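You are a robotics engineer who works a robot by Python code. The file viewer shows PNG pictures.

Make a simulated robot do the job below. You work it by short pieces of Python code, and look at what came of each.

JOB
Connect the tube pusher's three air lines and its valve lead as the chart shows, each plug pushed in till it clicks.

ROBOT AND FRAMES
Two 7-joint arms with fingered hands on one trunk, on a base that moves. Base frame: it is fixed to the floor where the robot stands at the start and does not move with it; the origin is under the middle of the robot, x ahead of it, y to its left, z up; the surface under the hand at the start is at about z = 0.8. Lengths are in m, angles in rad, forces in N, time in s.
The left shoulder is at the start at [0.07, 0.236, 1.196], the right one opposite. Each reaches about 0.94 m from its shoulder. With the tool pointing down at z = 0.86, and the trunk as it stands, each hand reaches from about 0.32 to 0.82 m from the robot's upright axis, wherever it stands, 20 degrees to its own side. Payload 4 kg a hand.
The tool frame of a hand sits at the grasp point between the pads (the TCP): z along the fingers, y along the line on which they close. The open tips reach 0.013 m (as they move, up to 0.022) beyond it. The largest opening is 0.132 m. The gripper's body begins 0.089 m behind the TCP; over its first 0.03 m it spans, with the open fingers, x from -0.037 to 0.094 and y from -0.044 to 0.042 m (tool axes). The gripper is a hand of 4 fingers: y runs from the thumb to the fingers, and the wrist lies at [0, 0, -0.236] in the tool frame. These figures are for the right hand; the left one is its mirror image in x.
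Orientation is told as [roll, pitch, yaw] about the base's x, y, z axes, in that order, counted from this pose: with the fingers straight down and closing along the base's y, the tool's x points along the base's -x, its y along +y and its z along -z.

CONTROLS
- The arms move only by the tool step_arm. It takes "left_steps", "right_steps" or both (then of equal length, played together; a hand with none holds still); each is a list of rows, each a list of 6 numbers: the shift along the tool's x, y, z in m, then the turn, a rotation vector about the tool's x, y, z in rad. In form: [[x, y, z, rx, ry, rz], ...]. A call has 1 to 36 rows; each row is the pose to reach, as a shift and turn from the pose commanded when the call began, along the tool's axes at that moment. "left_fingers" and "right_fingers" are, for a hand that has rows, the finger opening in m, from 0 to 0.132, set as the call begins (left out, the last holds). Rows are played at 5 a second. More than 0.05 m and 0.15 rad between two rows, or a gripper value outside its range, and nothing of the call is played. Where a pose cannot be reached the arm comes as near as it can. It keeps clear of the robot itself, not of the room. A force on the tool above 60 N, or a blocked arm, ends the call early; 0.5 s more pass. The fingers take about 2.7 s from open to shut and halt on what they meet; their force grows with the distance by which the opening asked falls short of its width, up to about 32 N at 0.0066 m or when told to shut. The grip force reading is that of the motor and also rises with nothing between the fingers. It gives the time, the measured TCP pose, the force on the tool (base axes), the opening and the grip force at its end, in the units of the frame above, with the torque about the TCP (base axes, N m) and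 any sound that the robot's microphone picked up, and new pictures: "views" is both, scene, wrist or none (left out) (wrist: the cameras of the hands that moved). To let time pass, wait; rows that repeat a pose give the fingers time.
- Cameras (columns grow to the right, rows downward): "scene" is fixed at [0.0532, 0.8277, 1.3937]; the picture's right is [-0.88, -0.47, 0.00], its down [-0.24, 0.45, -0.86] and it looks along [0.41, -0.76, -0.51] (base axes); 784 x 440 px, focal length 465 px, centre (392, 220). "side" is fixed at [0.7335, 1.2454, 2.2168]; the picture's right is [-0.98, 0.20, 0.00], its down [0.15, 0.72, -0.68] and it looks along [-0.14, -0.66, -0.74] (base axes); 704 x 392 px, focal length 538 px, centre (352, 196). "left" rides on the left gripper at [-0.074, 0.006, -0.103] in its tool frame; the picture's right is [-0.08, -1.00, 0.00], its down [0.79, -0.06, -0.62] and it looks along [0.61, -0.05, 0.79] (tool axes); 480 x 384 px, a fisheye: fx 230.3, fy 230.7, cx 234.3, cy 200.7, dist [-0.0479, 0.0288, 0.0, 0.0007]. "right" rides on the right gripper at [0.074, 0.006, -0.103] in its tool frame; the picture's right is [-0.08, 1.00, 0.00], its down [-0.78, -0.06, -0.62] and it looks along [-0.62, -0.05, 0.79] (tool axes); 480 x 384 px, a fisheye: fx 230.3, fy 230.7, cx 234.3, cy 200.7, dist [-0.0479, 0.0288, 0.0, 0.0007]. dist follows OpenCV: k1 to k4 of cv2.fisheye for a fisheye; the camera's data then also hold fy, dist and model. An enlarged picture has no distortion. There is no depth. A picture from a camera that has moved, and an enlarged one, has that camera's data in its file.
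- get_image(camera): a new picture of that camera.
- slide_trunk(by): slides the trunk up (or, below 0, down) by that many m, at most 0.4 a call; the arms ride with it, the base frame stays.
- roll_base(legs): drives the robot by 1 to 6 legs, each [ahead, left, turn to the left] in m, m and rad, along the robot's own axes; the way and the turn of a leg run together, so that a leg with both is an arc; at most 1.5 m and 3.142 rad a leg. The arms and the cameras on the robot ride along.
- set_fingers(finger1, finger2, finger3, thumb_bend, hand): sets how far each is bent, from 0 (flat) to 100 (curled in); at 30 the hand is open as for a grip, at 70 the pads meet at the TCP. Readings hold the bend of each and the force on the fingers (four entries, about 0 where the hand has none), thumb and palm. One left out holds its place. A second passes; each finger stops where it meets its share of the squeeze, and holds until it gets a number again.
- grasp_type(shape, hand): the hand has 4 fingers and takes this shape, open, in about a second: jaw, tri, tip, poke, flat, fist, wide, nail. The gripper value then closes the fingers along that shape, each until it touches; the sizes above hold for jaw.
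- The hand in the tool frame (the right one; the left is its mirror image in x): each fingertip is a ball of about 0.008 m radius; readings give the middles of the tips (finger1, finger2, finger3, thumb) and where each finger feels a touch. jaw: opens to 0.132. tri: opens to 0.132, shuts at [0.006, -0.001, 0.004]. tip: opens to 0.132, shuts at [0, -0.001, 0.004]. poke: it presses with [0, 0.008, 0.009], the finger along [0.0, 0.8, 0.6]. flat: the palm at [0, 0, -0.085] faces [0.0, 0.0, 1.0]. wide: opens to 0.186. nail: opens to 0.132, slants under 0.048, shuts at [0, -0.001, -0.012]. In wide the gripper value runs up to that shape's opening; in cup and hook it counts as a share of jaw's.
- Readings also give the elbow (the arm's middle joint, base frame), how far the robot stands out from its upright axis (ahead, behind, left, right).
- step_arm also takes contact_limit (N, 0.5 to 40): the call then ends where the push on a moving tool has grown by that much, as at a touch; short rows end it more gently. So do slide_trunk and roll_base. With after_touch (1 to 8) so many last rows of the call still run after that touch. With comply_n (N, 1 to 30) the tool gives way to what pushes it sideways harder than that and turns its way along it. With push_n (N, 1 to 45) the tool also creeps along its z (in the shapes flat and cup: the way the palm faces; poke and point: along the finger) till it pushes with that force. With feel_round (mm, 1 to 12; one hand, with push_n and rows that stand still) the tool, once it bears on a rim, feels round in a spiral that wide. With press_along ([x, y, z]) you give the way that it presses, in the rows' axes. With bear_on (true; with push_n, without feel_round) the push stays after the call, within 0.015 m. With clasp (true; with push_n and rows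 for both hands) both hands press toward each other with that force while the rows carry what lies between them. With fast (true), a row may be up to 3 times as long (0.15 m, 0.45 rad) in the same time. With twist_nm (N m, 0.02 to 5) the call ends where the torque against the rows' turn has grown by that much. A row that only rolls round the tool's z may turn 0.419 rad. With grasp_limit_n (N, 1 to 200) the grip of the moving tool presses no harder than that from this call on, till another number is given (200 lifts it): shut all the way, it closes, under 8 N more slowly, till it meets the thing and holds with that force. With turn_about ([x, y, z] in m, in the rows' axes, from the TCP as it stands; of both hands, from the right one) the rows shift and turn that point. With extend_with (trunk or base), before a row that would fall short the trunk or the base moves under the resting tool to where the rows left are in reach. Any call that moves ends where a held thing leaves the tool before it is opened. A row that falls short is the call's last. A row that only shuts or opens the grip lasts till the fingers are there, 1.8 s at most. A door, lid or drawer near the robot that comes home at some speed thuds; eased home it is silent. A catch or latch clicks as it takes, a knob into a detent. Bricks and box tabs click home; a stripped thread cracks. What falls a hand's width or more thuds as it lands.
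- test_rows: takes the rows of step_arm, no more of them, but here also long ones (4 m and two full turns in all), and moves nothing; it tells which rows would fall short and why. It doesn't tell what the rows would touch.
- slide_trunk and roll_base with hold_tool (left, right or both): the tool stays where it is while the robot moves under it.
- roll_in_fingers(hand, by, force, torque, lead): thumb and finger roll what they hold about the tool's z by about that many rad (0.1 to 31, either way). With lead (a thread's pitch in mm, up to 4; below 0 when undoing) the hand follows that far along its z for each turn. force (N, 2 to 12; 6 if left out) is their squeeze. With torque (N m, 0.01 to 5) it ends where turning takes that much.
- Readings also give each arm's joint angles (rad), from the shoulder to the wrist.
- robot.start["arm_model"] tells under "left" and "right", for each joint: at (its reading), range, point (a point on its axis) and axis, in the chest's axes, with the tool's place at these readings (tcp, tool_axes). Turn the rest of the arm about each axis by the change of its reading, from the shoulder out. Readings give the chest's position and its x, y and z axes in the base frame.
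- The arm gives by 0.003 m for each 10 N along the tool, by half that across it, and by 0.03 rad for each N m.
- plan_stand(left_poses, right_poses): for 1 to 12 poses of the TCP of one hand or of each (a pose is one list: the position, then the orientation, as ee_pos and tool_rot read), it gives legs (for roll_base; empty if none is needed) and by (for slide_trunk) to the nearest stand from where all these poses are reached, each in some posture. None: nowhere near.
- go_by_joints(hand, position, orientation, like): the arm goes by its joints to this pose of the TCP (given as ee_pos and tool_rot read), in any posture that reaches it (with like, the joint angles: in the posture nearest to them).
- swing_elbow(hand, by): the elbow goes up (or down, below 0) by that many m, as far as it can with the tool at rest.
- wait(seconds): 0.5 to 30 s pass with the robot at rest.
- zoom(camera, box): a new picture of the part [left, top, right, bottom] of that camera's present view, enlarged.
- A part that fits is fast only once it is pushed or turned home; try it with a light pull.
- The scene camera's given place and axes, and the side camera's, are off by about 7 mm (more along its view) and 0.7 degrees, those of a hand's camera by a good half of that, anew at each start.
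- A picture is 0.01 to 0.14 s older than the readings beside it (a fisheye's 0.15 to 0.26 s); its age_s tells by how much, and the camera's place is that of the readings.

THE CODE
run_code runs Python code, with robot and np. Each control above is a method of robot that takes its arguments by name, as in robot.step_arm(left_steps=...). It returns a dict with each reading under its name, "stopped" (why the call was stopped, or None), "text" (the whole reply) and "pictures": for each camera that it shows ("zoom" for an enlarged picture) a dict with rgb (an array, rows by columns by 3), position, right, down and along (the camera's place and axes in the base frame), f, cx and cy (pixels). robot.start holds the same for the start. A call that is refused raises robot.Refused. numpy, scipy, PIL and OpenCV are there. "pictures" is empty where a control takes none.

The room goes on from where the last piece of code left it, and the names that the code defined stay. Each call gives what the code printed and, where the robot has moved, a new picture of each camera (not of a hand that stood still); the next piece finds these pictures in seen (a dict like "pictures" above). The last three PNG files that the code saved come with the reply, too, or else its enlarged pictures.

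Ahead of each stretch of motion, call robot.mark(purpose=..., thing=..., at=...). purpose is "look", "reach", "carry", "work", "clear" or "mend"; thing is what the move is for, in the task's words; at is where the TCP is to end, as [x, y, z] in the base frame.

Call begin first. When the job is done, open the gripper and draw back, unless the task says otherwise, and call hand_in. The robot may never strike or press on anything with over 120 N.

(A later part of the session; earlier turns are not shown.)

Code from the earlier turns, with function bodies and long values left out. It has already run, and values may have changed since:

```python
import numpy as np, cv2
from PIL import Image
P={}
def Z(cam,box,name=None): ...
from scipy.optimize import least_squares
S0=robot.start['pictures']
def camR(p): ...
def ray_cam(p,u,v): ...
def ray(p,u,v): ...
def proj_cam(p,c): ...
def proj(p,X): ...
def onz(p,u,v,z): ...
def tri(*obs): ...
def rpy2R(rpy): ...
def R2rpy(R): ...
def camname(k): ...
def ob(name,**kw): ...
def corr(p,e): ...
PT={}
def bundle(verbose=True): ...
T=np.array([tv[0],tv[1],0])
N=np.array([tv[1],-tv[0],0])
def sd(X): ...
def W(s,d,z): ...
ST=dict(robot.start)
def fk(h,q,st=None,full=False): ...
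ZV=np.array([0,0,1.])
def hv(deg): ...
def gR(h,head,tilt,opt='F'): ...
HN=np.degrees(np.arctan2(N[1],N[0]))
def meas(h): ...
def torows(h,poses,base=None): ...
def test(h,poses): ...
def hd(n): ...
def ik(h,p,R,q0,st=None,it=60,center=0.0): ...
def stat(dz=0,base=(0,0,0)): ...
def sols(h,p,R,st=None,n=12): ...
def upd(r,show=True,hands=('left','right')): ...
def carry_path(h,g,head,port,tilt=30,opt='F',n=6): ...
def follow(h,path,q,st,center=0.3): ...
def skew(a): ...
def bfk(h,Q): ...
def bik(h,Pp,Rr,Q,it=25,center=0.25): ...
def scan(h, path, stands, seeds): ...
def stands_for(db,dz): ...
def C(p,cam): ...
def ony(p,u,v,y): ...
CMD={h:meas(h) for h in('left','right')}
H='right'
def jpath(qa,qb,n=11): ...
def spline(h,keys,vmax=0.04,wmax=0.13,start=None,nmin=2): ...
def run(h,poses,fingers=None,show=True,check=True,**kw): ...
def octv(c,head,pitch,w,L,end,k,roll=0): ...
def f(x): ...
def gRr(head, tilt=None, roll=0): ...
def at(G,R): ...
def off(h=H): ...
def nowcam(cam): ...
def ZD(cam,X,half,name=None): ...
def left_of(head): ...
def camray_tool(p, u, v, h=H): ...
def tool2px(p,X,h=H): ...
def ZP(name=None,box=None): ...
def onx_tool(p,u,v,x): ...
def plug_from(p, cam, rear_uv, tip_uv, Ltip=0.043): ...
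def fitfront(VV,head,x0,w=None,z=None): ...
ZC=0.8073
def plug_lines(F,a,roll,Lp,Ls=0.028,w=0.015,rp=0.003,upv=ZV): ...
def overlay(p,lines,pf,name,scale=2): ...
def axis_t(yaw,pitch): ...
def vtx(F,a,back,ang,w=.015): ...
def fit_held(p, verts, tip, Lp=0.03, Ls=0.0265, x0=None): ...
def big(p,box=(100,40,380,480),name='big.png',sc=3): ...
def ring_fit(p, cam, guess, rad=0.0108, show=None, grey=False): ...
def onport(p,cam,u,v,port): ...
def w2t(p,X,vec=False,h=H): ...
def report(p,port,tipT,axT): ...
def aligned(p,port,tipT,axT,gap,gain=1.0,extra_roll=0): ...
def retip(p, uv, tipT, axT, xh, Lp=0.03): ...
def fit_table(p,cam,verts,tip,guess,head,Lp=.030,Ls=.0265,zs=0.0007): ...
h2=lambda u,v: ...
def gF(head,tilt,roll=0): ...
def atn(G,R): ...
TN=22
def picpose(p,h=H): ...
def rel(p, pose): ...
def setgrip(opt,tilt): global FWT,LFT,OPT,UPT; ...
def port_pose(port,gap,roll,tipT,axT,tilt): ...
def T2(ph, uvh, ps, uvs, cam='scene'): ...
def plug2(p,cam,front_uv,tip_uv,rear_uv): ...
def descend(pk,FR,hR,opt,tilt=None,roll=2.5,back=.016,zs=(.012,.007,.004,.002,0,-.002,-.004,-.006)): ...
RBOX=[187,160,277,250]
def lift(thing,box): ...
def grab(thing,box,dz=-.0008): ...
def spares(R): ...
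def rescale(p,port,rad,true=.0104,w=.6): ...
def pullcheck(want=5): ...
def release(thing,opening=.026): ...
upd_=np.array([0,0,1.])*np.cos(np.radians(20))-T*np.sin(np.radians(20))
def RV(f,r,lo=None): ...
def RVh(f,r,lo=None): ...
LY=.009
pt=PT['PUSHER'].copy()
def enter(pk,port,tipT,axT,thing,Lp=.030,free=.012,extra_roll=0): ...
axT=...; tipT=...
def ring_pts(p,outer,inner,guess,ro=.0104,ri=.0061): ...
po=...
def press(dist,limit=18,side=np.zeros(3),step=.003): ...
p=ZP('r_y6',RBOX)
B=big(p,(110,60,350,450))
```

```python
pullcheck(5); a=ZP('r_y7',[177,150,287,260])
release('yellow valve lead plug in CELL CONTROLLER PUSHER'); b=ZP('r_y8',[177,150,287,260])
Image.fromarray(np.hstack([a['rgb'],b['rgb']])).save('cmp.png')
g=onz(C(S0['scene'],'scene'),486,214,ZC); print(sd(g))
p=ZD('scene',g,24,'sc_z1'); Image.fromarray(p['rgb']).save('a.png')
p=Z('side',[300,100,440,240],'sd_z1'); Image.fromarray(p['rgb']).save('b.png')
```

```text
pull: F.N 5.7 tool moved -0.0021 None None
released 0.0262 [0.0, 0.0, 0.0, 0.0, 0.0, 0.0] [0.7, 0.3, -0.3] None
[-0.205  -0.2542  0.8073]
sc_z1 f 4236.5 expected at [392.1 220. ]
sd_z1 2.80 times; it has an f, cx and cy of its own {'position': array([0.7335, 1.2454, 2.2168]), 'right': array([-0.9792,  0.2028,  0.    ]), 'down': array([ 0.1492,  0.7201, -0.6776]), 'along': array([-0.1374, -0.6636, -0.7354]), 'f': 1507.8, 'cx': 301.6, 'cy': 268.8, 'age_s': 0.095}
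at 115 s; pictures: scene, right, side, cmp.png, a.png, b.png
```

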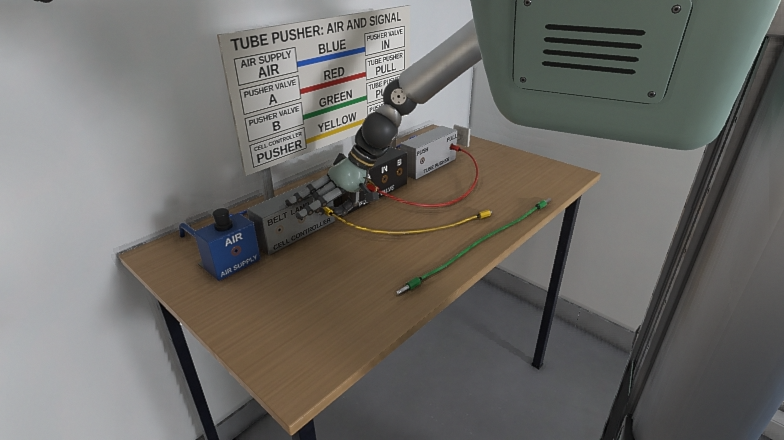

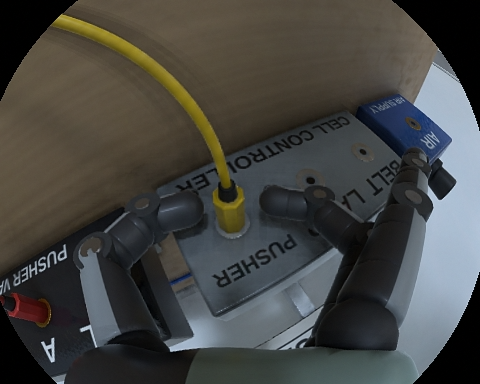

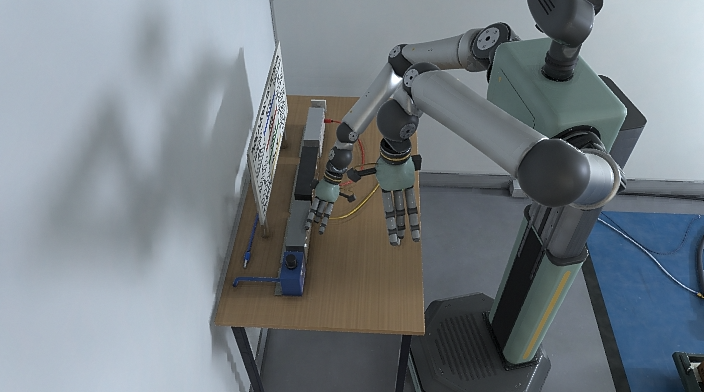

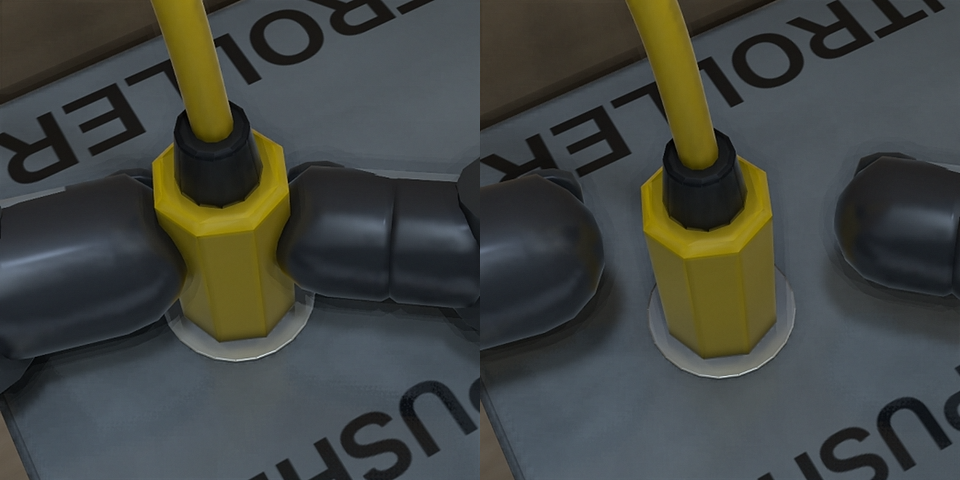

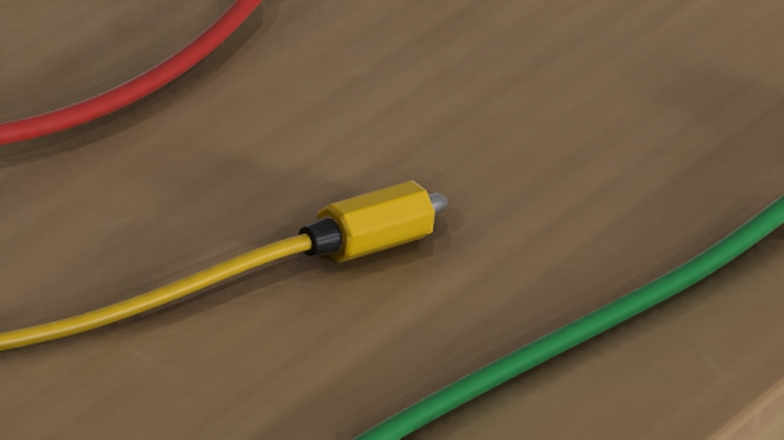

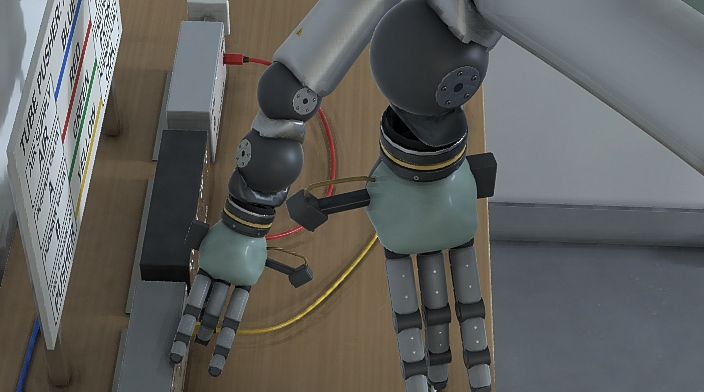

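```python
FR,hR=plug2(P['sc_z1'],'scene',(421,207),(444,201),(308,239))
G=FR-.016*hv(hR); G[2]=.811; Rg=gF(hR,TN,2.5)
p,R=CMD[H]
keys=[(p+.028*upd_-.008*N,R),atn(W(.0,-.13,.91),gRr(10,12,10)),atn(W(-.15,-.22,.88),gF(hR-15,10,2)),atn(G+[0,0,.022],Rg)]
path=spline(H,keys,vmax=.03,wmax=.12); print(len(path))
t=test(H,path+[atn(G,Rg)])
q=np.array(ST['right_joint angles'])
full=path+[atn(G,Rg),atn(G+[0,0,.04],Rg),atn(W(-.12,-.22,.865),gF(-100,TN,6)),atn(W(-.06,-.17,.87),gF(-70,TN,12)),atn(W(-.02,-.11,.862),gF(-40,TN,20)),atn(W(0,-.045,.853),gF(HN,TN,26)),atn(W(0,-.005,.853),gF(HN,TN,26))]
for i,(p_,R_) in enumerate(full):
    q,e,m=ik(H,p_,R_,q,it=25,center=.1)
    if i>=len(path)-1: print(q.round(2),round(e,4),round(m,2))
```

```text
front [-0.2161 -0.2562  0.8073] head -125.8 pin 0.0075 back 0.0369
16
right every row is in reach
right fingertips at the last pose, as now bent (base frame): [[0.219, -0.101, 0.824], [0.297, -0.131, 0.81], [0.245, -0.068, 0.805], [0.334, -0.157, 0.811]]
[ 0.73  1.13 -1.57  1.54 -1.15 -0.49 -0.52] 0.0 0.32
[ 0.69  1.09 -1.56  1.47 -1.1  -0.49 -0.56] 0.0 0.37
[ 0.74  1.16 -1.54  1.6  -1.19 -0.49 -0.5 ] 0.0 0.27
[ 0.9   1.   -1.66  1.68 -1.32 -0.6  -0.67] 0.0 0.15
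[ 1.05  0.81 -1.82  1.61 -1.35 -0.63 -1.04] 0.0 0.12
[ 1.1   0.64 -1.9   1.45 -1.28 -0.7  -1.57] 0.0 0.18
[ 1.11  0.59 -1.94  1.33 -1.06 -0.79 -2.15] 0.0 0.4
[ 1.11  0.56 -1.89  1.18 -1.01 -0.73 -2.29] 0.0 0.46
at 115 s; pictures: scene, side
```

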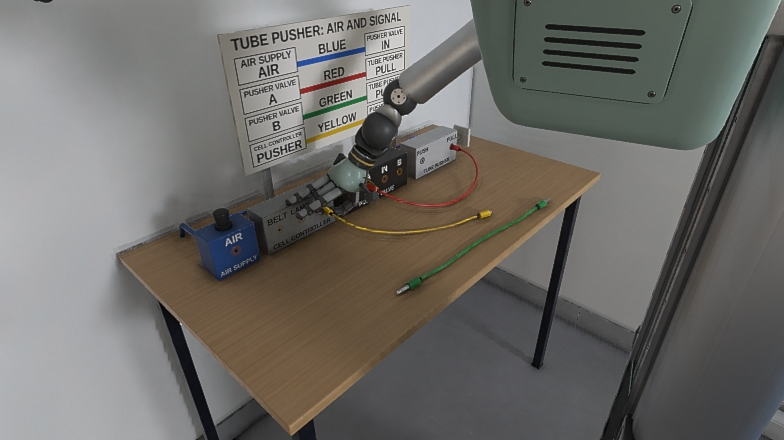

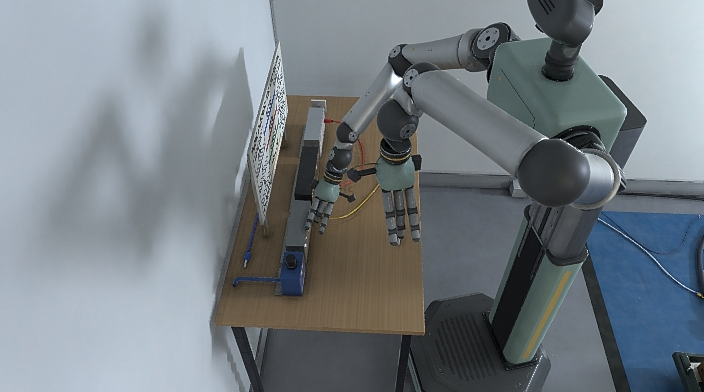

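```python
robot.mark(purpose='reach',thing='yellow valve lead, second plug',at=[float(x) for x in atn(G,Rg)[0]])
r=run(H,path,fingers=0.026)
t=test(H,full[len(path):])
p=ZD('right',G,42,'r_z1'); B=big(p,(130,60,350,440))
```

```text
t 118.9 stopped: None
right pos [0.3113, -0.1477, 0.8206] sd [-0.2076 -0.2557  0.8206] rot [0.048, 0.381, 0.965] F [0.0, 0.3, 0.3] M [0.01, -0.02, 0.0] open 0.0263 grip 0.1
   q [0.93, 1.122, -1.868, 1.573, -1.054, -0.417, -0.463] ff [0.1, 0.0, 0.0, 0.0, 0.1, 0.0]
   tips [[0.023, 0.1031, -0.0117], [-0.0001, 0.021, -0.0101], [-0.023, 0.1001, -0.0102], [0.0007, -0.0237, -0.0128]] ["right joints allow a turn about the tool's z of: [3.491, -2.618]"]
   err [-2.5023 -2.3603 -1.3498] [ 0.0026 -0.0008  0.0017]
right every row is in reach
right fingertips at the last pose, as now bent (base frame): [[0.603, -0.105, 0.907], [0.6, -0.033, 0.862], [0.561, -0.1, 0.888], [0.61, 0.007, 0.845]]
r_z1 f 1281.0 expected at [250.9 222.8]
at 119 s; pictures: scene, right, side, big.png
```

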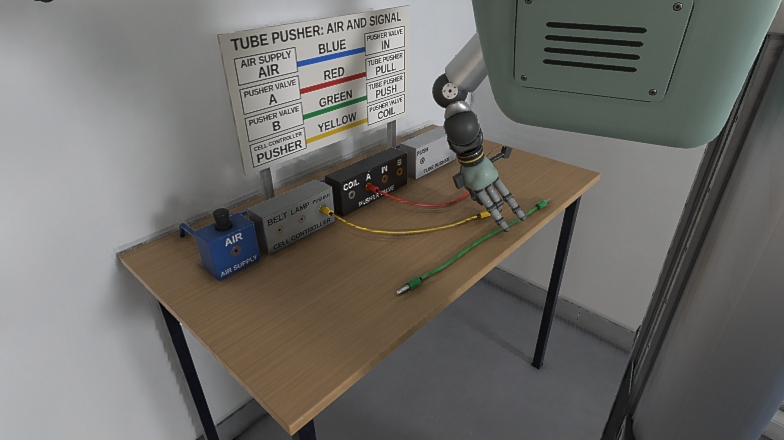

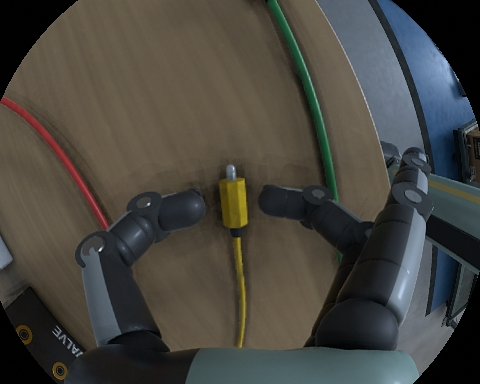

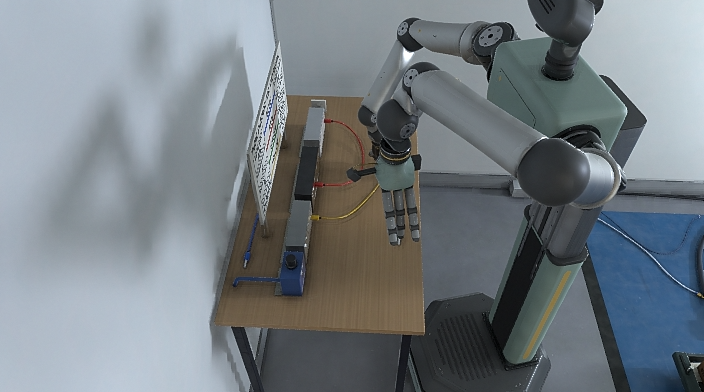

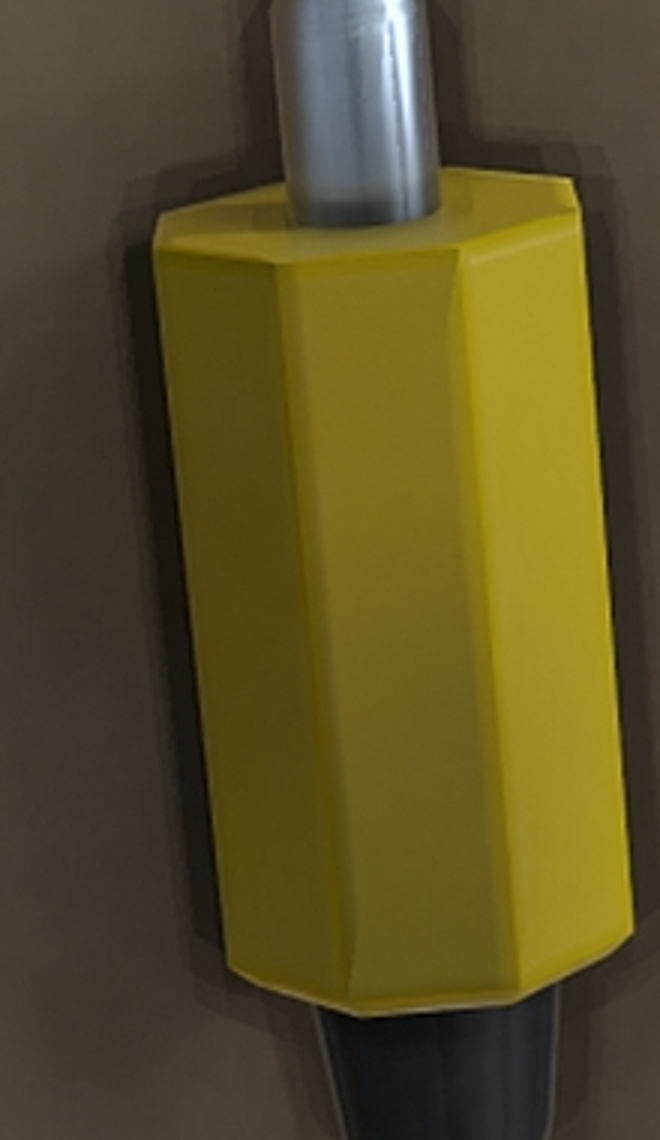

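```python
def FV(f,r): return [(0,k,B(*u)) for k,u in zip((1,0,-1,-2),f) if u]+[(1,k,B(*u)) for k,u in zip((1,0,-1,-2),r) if u]
def FVh(f,r): return [(b,22.5+45*k,uv) for b,k,uv in FV(f,r)]
FR,hR=fit_table(P['r_z1'],'right',FV([(154,248),(275,264),(459,249),(580,209)],[(227,966),(347,1003),(520,990),(634,933)]),None,FR,hR)
r=descend('r_z1',FR,hR,'F')
tz=[(meas(H)[0]+meas(H)[1]@np.array(t))[2] for t in ST['right_fingertips']]
DEST=PT['COIL']-.045*N; FBOX2=[187,145,277,235]
if r['stopped'] and max(tz[1],tz[3])<.8135:
    p=grab('yellow valve lead plug to PUSHER VALVE COIL',FBOX2)
else: p=ZP('r_held',FBOX2)
B=big(p,(110,40,350,470))
```

```text
front [ 0.3119 -0.15    0.8089] [-0.2096 -0.2546  0.8089] head -125.0 roll 0.3 res [-1.3  0.8 -0.2  0.5  0.4  0.2  1.4  1.4 -0.7 -0.5 -0.7 -0.6  0.3 -1.1  0.9 -1.   2.3  0. ]
shift mm [  3.4731   7.783  -18.7139]
t 121.4 stopped: stopped in row 8 (right hand): the force on the tool changed by as much as was asked; the commanded pose now lies on the row's line, as far along as the tool got
right pos [0.3161, -0.1407, 0.8002] sd [-0.1996 -0.2529  0.8002] rot [0.053, 0.382, 0.985] F [0.9, -0.4, 1.6] M [0.13, 0.12, 0.01] open 0.0258 grip 0.0
   q [0.897, 1.061, -1.871, 1.504, -1.021, -0.415, -0.48] ff [0.0, 0.0, 1.6, 0.0, 0.1, 0.0]
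   tips [[0.023, 0.1031, -0.0117], [-0.0001, 0.021, -0.0101], [-0.0229, 0.1008, -0.0112], [0.0007, -0.0237, -0.0128]] ["right joints allow a turn about the tool's z of: [3.665, -2.793]", "stopped in row 8 (right hand): the force on the tool changed by as much as was asked; the commanded pose now lies on the row's line, as far along as the tool got"]
   err [-1.1754 -3.1433  2.9641] [0.0089 0.0028 0.0044]
touch [None, None, [-0.025, 0.1016, -0.0053], None]
tip z [np.float64(0.8247), np.float64(0.8106), np.float64(0.807), np.float64(0.8112)]
t 122.9 stopped: None
right pos [0.3145, -0.1374, 0.8009] sd [-0.1968 -0.2553  0.8009] rot [0.064, 0.38, 0.988] F [-1.8, 2.2, 6.8] M [0.44, 0.39, -0.01] open 0.0112 grip 7.7
   q [0.899, 1.061, -1.871, 1.504, -1.026, -0.405, -0.483] ff [0.0, 6.2, 6.0, 0.0, 6.1, 0.0]
   tips [[0.0228, 0.0945, -0.0051], [-0.0008, 0.0105, -0.0104], [-0.0222, 0.0983, -0.0077], [-0.0007, -0.0171, -0.013]] ["right joints allow a turn about the tool's z of: [3.665, -2.793]"]
   err [-1.6  3.3  1.5] [ 0.0073  0.0074 -0.0011]
touch [None, [0.0002, 0.0058, -0.0125], [-0.0254, 0.097, -0.0029], [-0.0002, -0.0094, -0.0131]]
t 124.0 stopped: None
right pos [0.3155, -0.1395, 0.8178] sd [-0.1986 -0.2538  0.8178] rot [0.048, 0.381, 0.983] F [-0.1, -0.9, -0.6] M [-0.02, 0.02, -0.01] open 0.0074 grip 14.3
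   q [0.922, 1.1, -1.859, 1.571, -1.065, -0.433, -0.456] ff [0.0, 18.5, 0.0, 0.1, 18.6, 0.0]
   tips [[0.0231, 0.0761, 0.0039], [-0.0008, 0.0105, -0.0104], [-0.0227, 0.0876, -0.0003], [0.0, -0.0159, -0.0126]] ["right joints allow a turn about the tool's z of: [3.491, -2.793]"]
   err [-0.6  1.2 -1.6] [-0.0017 -0.0044 -0.0001]
t 125.0 stopped: None
right pos [0.3173, -0.1396, 0.8188] sd [-0.1982 -0.252   0.8188] rot [0.047, 0.385, 0.983] F [0.0, 0.3, -0.1] M [0.02, -0.02, -0.02] open 0.1059 grip 13.6
   q [0.923, 1.1, -1.859, 1.573, -1.066, -0.435, -0.454] ff [0.1, 13.5, 0.0, 0.1, 13.5, 0.0]
[[0.0228, 0.1034, -0.0134], [-0.0008, 0.0105, -0.0104], [-0.0229, 0.0967, -0.0072], [0.001, -0.0156, -0.0129]] [1.0, 73.0, 6.0, 56.0] [None, [-0.0004, 0.0065, -0.0116], None, [0.0008, -0.0091, -0.0126]]
at 125 s; pictures: scene, right, side, big.png
```

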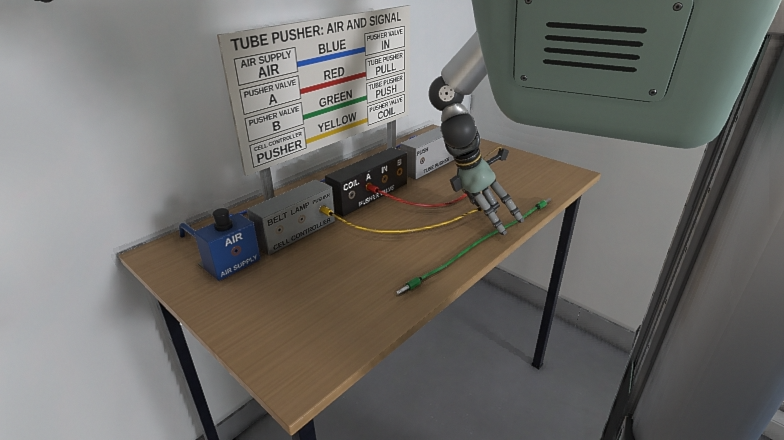

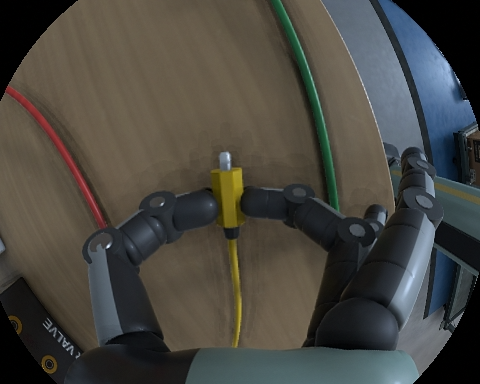

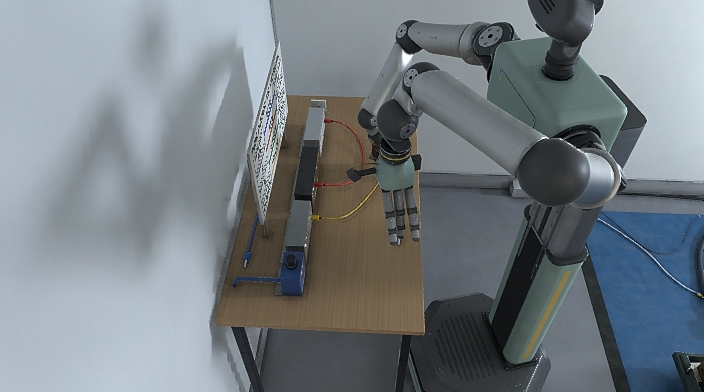

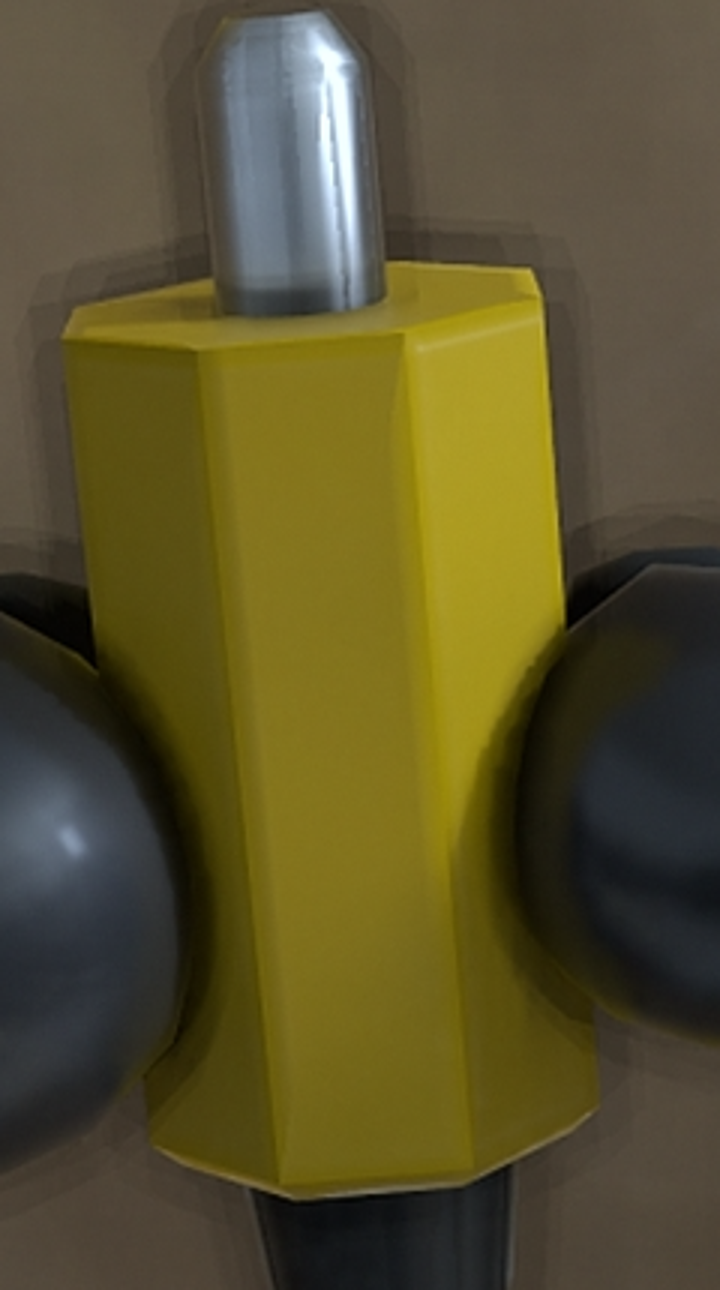

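```python
setgrip('F',TN); LY=.010
xh,tipT,axT=fit_held(P['r_held'],FVh([(63,339),(197,351),(404,334),(542,295)],[(149,1143),(279,1186),(472,1170),(599,1106)]),B(281,42),Lp=LY)
end=port_pose(PT['COIL'],.015,26,tipT,axT,TN); spares(end[1])
keys=[atn(W(-.17,-.215,.87),gF(-100,TN,6)),atn(W(-.10,-.16,.885),gF(-66,TN,13)),atn(W(-.025,-.10,.873),gF(-33,TN,22)),end]
path=spline(H,keys,vmax=.025,wmax=.11); print(len(path))
r=run(H,path); print(r.get('right_touch'))
p=ZP('r_z2',[177,95,287,205]); ZD('scene',PT['COIL']-.012*N,20,'sc_z2');ZD('side',PT['COIL']-.012*N,18,'sd_z2')
```

```text
front [ 0.0141 -0.0024 -0.0031] rel pinch fwd/left/up mm [16.4  0.9 -3. ] yaw,pitch,roll [ 0.8 -2.7 -2.8] res [ 0.5  2.3  0.2 -0.6 -0.3 -0.6 -0.1  3.7 -0.2  1.3 -0.5 -1.7  0.1 -1.8  0.7  1.1 -0.5 -3.6]
spares rel plug front fwd/left/up [array([  2.2, -89.4,  58.1]), array([-36.7, -93.7,  32.7])]
18
t 129.6 stopped: None
right pos [0.574, -0.0062, 0.8434] sd [-0.0035 -0.0381  0.8434] rot [0.498, 0.396, 3.07] F [-0.2, 1.2, -0.5] M [0.03, 0.01, 0.0] open 0.1063 grip 13.7
   q [1.203, 0.531, -2.147, 1.36, -1.011, -0.757, -1.998] ff [0.0, 13.4, 0.1, 0.0, 13.4, 0.1]
   tips [[0.0228, 0.1034, -0.0134], [-0.0008, 0.0105, -0.0104], [-0.0232, 0.0981, -0.0081], [0.001, -0.0156, -0.0129]] ["right joints allow a turn about the tool's z of: [6.283, -1.222]"]
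   err [-1.8886  1.4196 -0.7602] [-0.0044 -0.0047 -0.0012]
[None, [-0.0002, 0.0064, -0.0107], None, [-0.0004, -0.0092, -0.0113]]
sc_z2 f 5111.9 expected at [390.7 223. ]
sd_z2 f 5863.7 expected at [354.8 192.8]
at 130 s; pictures: scene, right, side, 308_zoom.png, 309_zoom.png, 310_zoom.png
```

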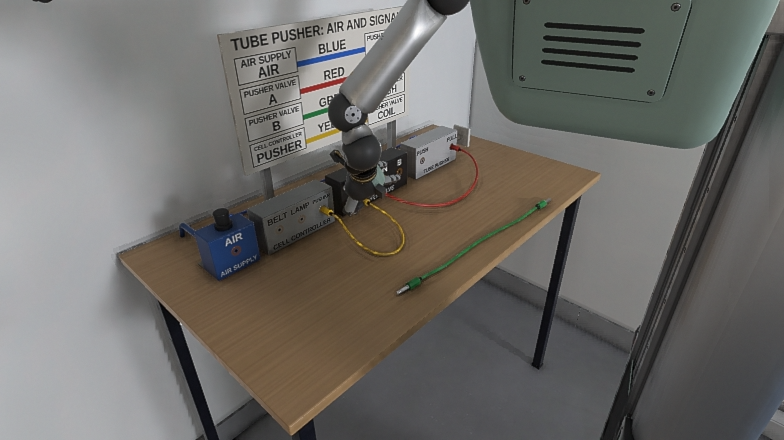

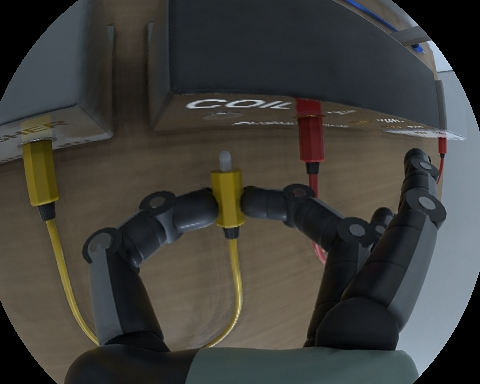

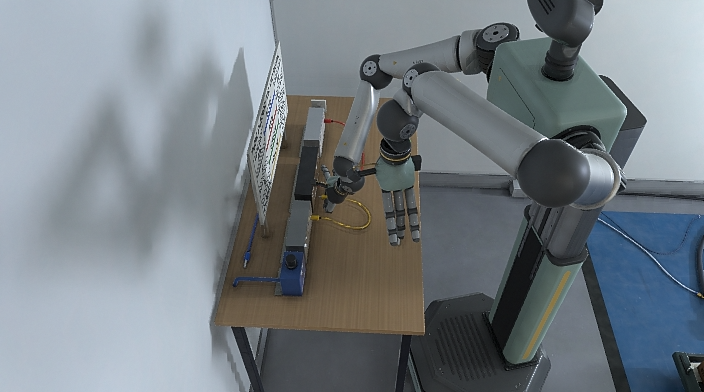

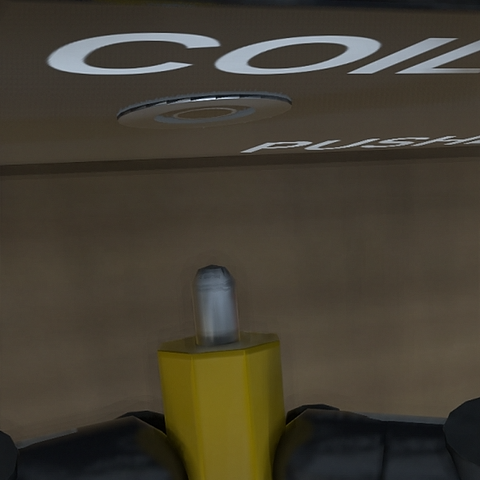

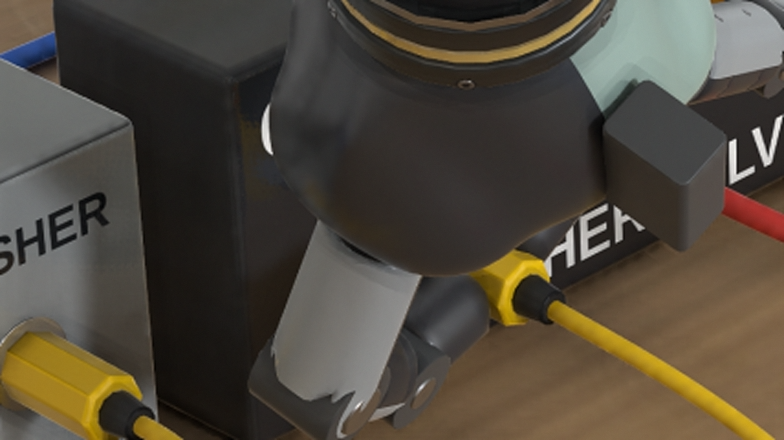

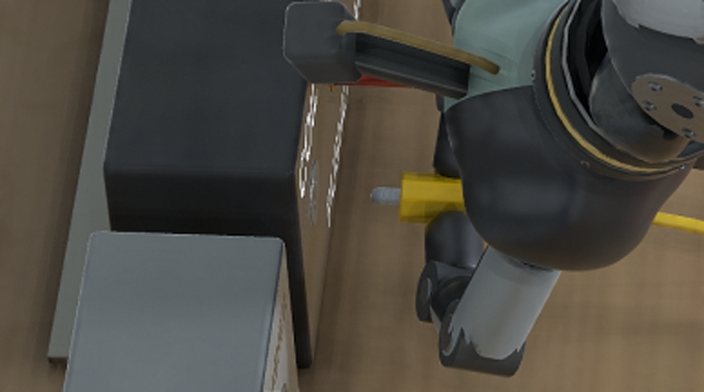

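```python
p=ZP('r_z3',[195,88,255,148]); B1=big(p,(40,140,440,300),'a.png',3)
p=ZP('r_z4',FBOX2); B=big(p,(110,30,350,460))
Z('right',[290,100,340,180],'r_z5'); Image.fromarray(P['r_z5']['rgb']).save('b.png')
```

```text
r_z5 4.91 times; it has an f, cx and cy of its own {'position': array([0.6108, 0.0358, 0.9581]), 'right': array([-0.3162, -0.8566,  0.4079]), 'down': array([-0.8961,  0.4108,  0.1679]), 'along': array([-0.3113, -0.3124, -0.8975]), 'f': 1131.3, 'cx': -207.9, 'cy': 584.1, 'age_s': 0.195}
at 130 s; pictures: a.png, big.png, b.png
```

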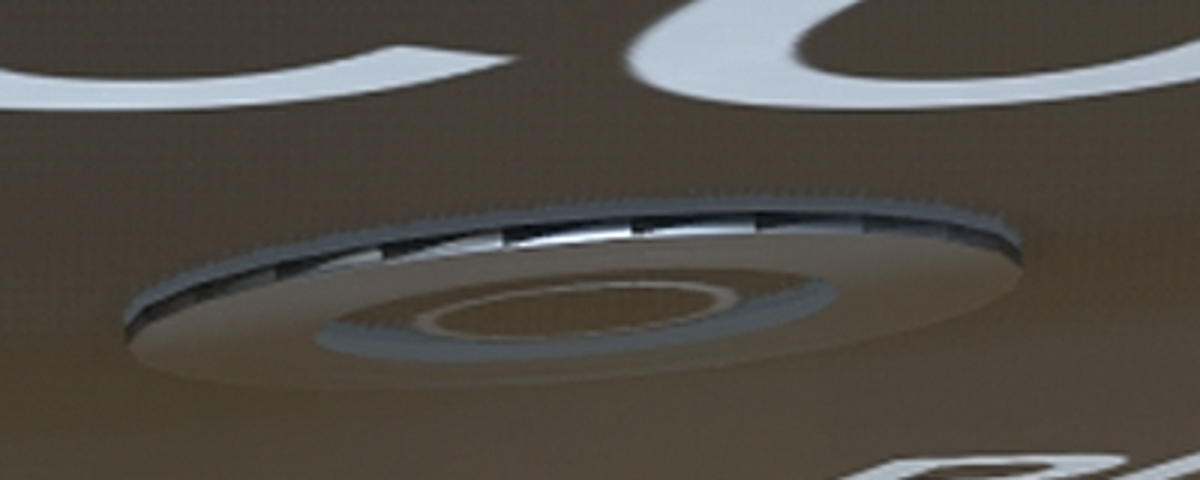

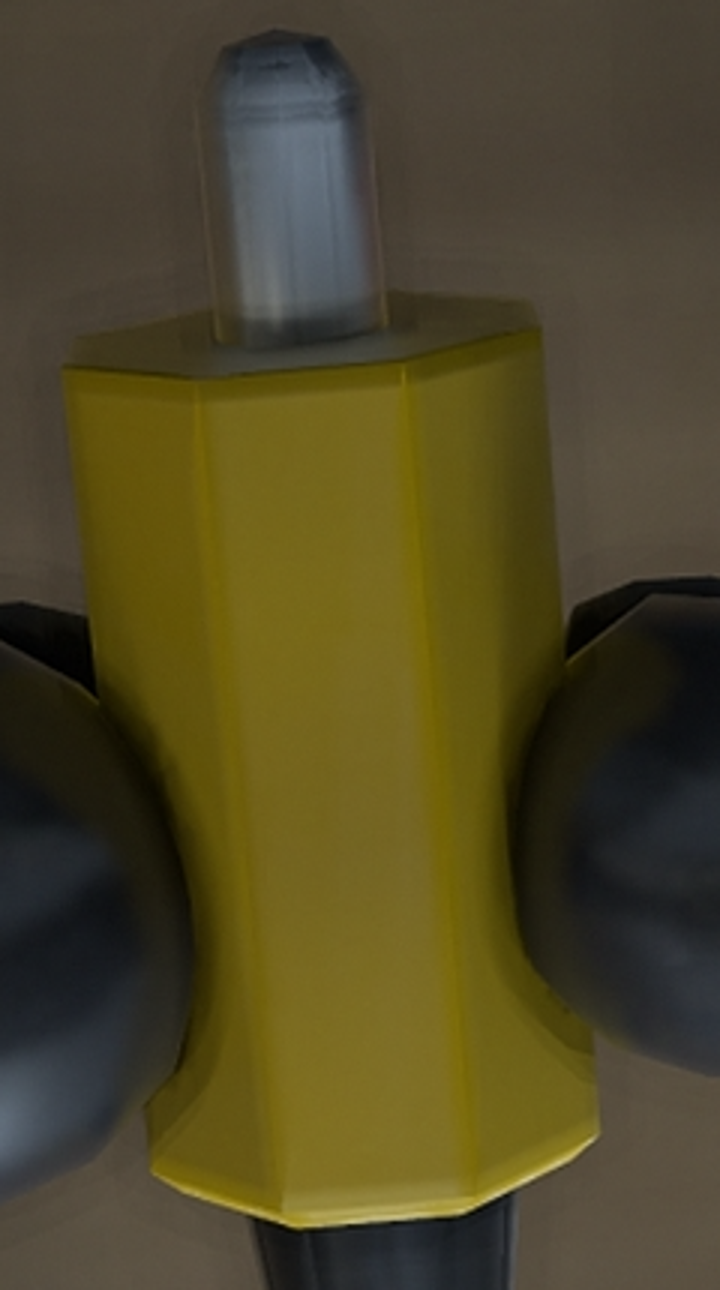

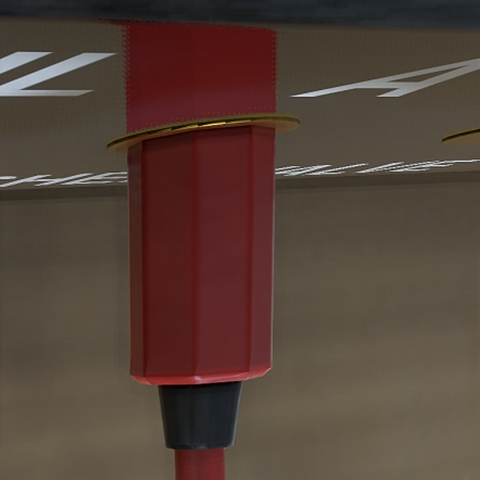

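```python
def ring_px(p,pts,guess,ro=.0104):
    q=C(p,'right'); an=np.linspace(0,2*np.pi,721); R_=camR(q); pts=np.array(pts)
    def f(x):
        X=x+ro*(np.cos(an)[:,None]*T+np.sin(an)[:,None]*ZV); cc=(X-q['position'])@R_; uv=np.stack([q['cx']+q['f']*cc[:,0]/cc[:,2],q['cy']+q['f']*cc[:,1]/cc[:,2]],1)
        i=np.linalg.norm(uv[None,:-1]-pts[:,None],axis=2).argmin(1); t=uv[i+1]-uv[i]; t/=np.linalg.norm(t,axis=1)[:,None]; e=pts-uv[i]
        return t[:,0]*e[:,1]-t[:,1]*e[:,0]
    s=least_squares(f,guess,x_scale=1e-3,diff_step=1e-5); print('ring',sd(s.x),s.fun.round(1)); return s.x
o,d=ray(C(P['r_z3'],'right'),*B1(575,310)); g0=o+d*np.linalg.norm(PT['COIL']-o)
po=ring_px(P['r_z3'],[B1(*u) for u in[(126,347),(1023,268),(277,281),(383,260),(502,246),(632,237),(757,233),(865,234),(300,388),(450,387),(650,372),(850,340)]],g0)
print('by sizes'); report(P['r_z3'],po,tipT,axT)
tip,e1=T2(P['r_z2'],(212,270),P['sd_z2'],(371,195),'side'); po2,e2=T2(P['r_z3'],B1(575,310),P['sd_z2'],(314,191),'side'); print('side',sd(tip),sd(po2),e1,e2,(sd(tip)-sd(po2))*1e3)
pp,RR=picpose(P['r_z4']); rearW=pp+RR@(xh[:3]-.028*axT); o,d=ray(C(P['r_z4'],'right'),*proj(C(P['r_z4'],'right'),rearW)); 
rr,e=T2(P['r_z4'],proj(C(P['r_z4'],'right'),rearW),P['sc_z2'],(528,295)); print('rear by size',sd(rearW),'by scene',sd(rr),e,' port in model',sd(PT['COIL']))
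print('scene check',proj(C(P['sc_z2'],'scene'),PT['vTFL']),proj(C(P['sc_z2'],'scene'),PT['cTFR']),proj(C(P['sc_z2'],'scene'),PT['PUSHER']-.029*N))
```

```text
ring [0.002  0.0021 0.8499] [-0.5 -0.8  0.2 -0.1  0.4  1.   1.2  0.8  0.4  0.8  1.   1.5]
by sizes
tip rel port  s 0.6  d -17.5  z -0.5 mm;  axis yaw 0.0 pitch 0.4 deg
side [ 0.004  -0.016   0.8527] [0.0035 0.0017 0.8534] 0.0008807489504720612 0.000473816446648153 [  0.548  -17.706   -0.7038]
rear by size [ 0.0026 -0.0534  0.8492] by scene [ 0.0023 -0.0537  0.8483] 0.0012971391242013108  port in model [0.0014 0.0006 0.851 ]
scene check [233.1416  78.7184] [132.5836 119.8562] [119.911  410.4438]
at 130 s; pictures: none, as the robot has not moved
```

```python
r=enter('r_z3',po+.0005*ZV,tipT,axT,'yellow valve lead plug into PUSHER VALVE COIL',Lp=LY,free=.005)
a=ZP('r_z6',FBOX2); b=ZD('side',PT['COIL']-.012*N,18,'sd_z6'); c=ZD('scene',PT['COIL']-.012*N,20,'sc_z6')
```

```text
tip rel port  s 0.6  d -17.5  z -1.0 mm;  axis yaw 0.0 pitch 0.4 deg
spares rel plug front fwd/left/up [array([  2.5, -89.4,  58.1]), array([-37.2, -94.7,  34.2])]
t 131.3 stopped: None
right pos [0.5943, -0.0125, 0.8432] sd [-0.0044 -0.0168  0.8432] rot [0.502, 0.384, 3.074] F [-2.7, -1.0, -1.3] M [-0.01, -0.01, 0.02] open 0.1062 grip 13.6
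   q [1.211, 0.51, -2.145, 1.286, -0.991, -0.707, -2.056] ff [0.0, 13.9, 0.0, 0.0, 13.7, 0.0]
   tips [[0.0228, 0.1034, -0.0134], [-0.0008, 0.0105, -0.0104], [-0.0232, 0.0981, -0.0081], [0.001, -0.0156, -0.0129]] ["right joints allow a turn about the tool's z of: [6.283, -1.222]"]
   err [-3.1311  1.4748 -1.981 ] [-0.009   0.0008  0.0021]
F.N -2.4 depth by reading 0.0016
sd_z6 f 5863.7 expected at [354.8 192.8]
sc_z6 f 5111.9 expected at [390.7 223. ]
at 131 s; pictures: scene, right, side, 317_zoom.png, 318_zoom.png, 319_zoom.png
```

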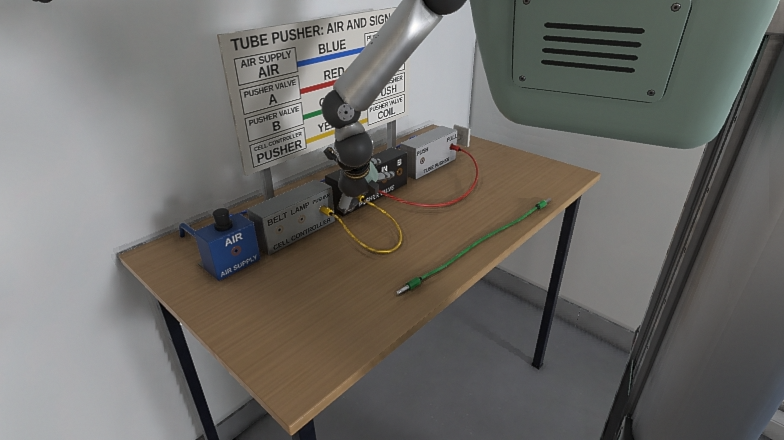

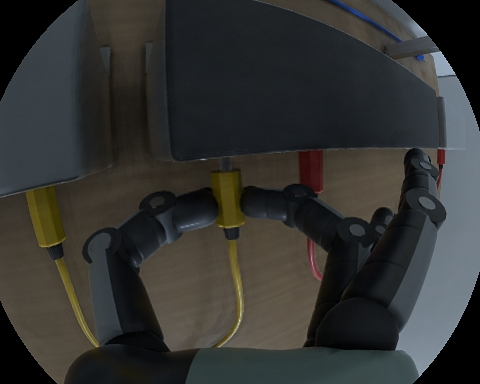

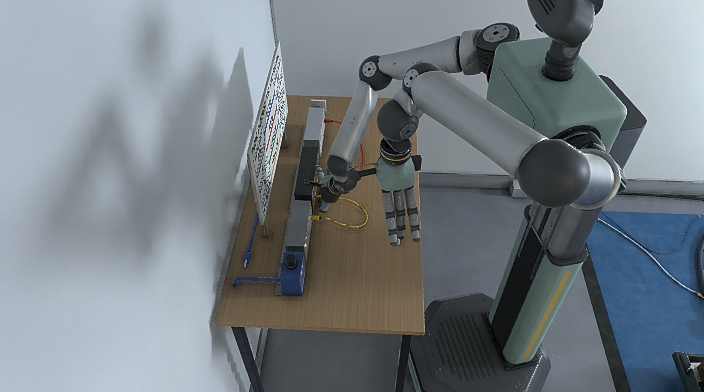

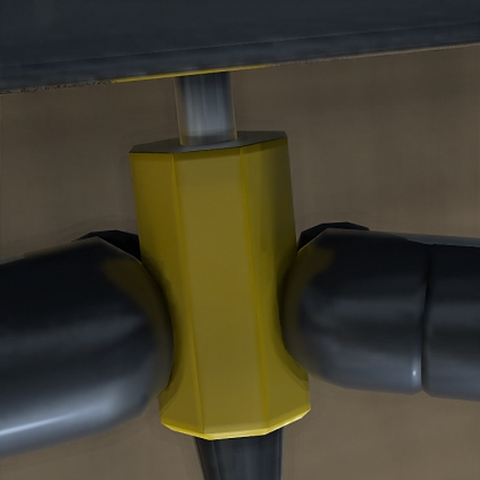

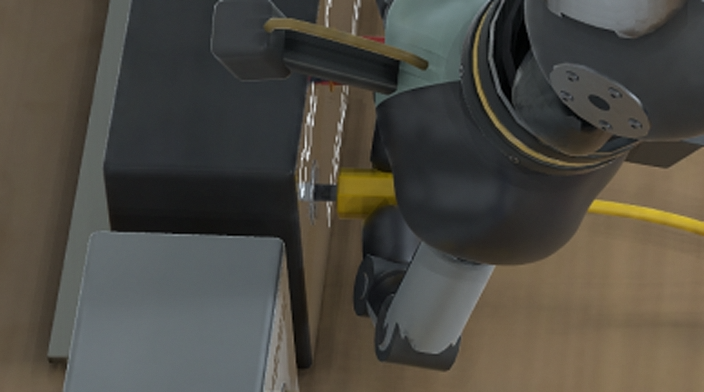

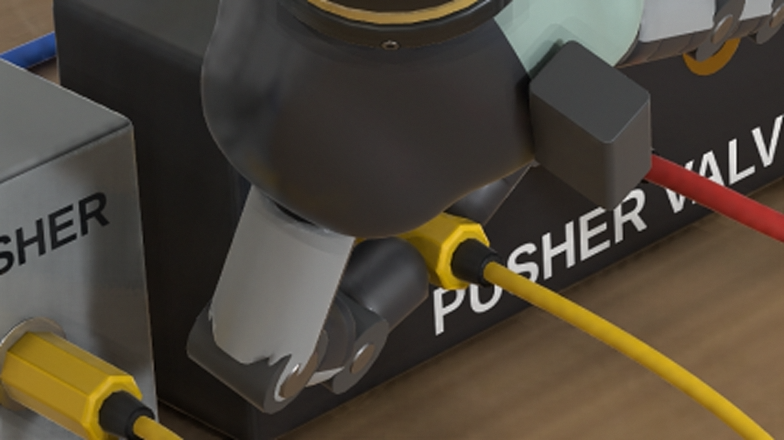

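```python
r=press(.012,12,step=.002)
b=ZD('side',PT['COIL']-.012*N,18,'sd_z7')
```

```text
t 132.9 stopped: None
right pos [0.6031, -0.0142, 0.8429] sd [-0.0037 -0.0079  0.8429] rot [0.502, 0.383, 3.072] F [-13.3, 3.2, -0.2] M [-0.03, -0.09, 0.07] open 0.106 grip 15.4
   q [1.211, 0.497, -2.145, 1.243, -0.974, -0.675, -2.089] ff [0.0, 15.5, 0.0, 0.0, 15.1, 0.1]
   tips [[0.0228, 0.1034, -0.0134], [-0.0008, 0.0105, -0.0104], [-0.0232, 0.0981, -0.0081], [0.001, -0.0156, -0.0129]] ["right joints allow a turn about the tool's z of: [6.283, -1.047]", 'heard: snap']
   err [-5.9303  2.85   -2.281 ] [-0.009   0.0018  0.0001]
F.N -13.7 went 0.0089 heard snap
sd_z7 f 5863.7 expected at [354.8 192.8]
at 133 s; pictures: scene, right, side, 323_zoom.png
```

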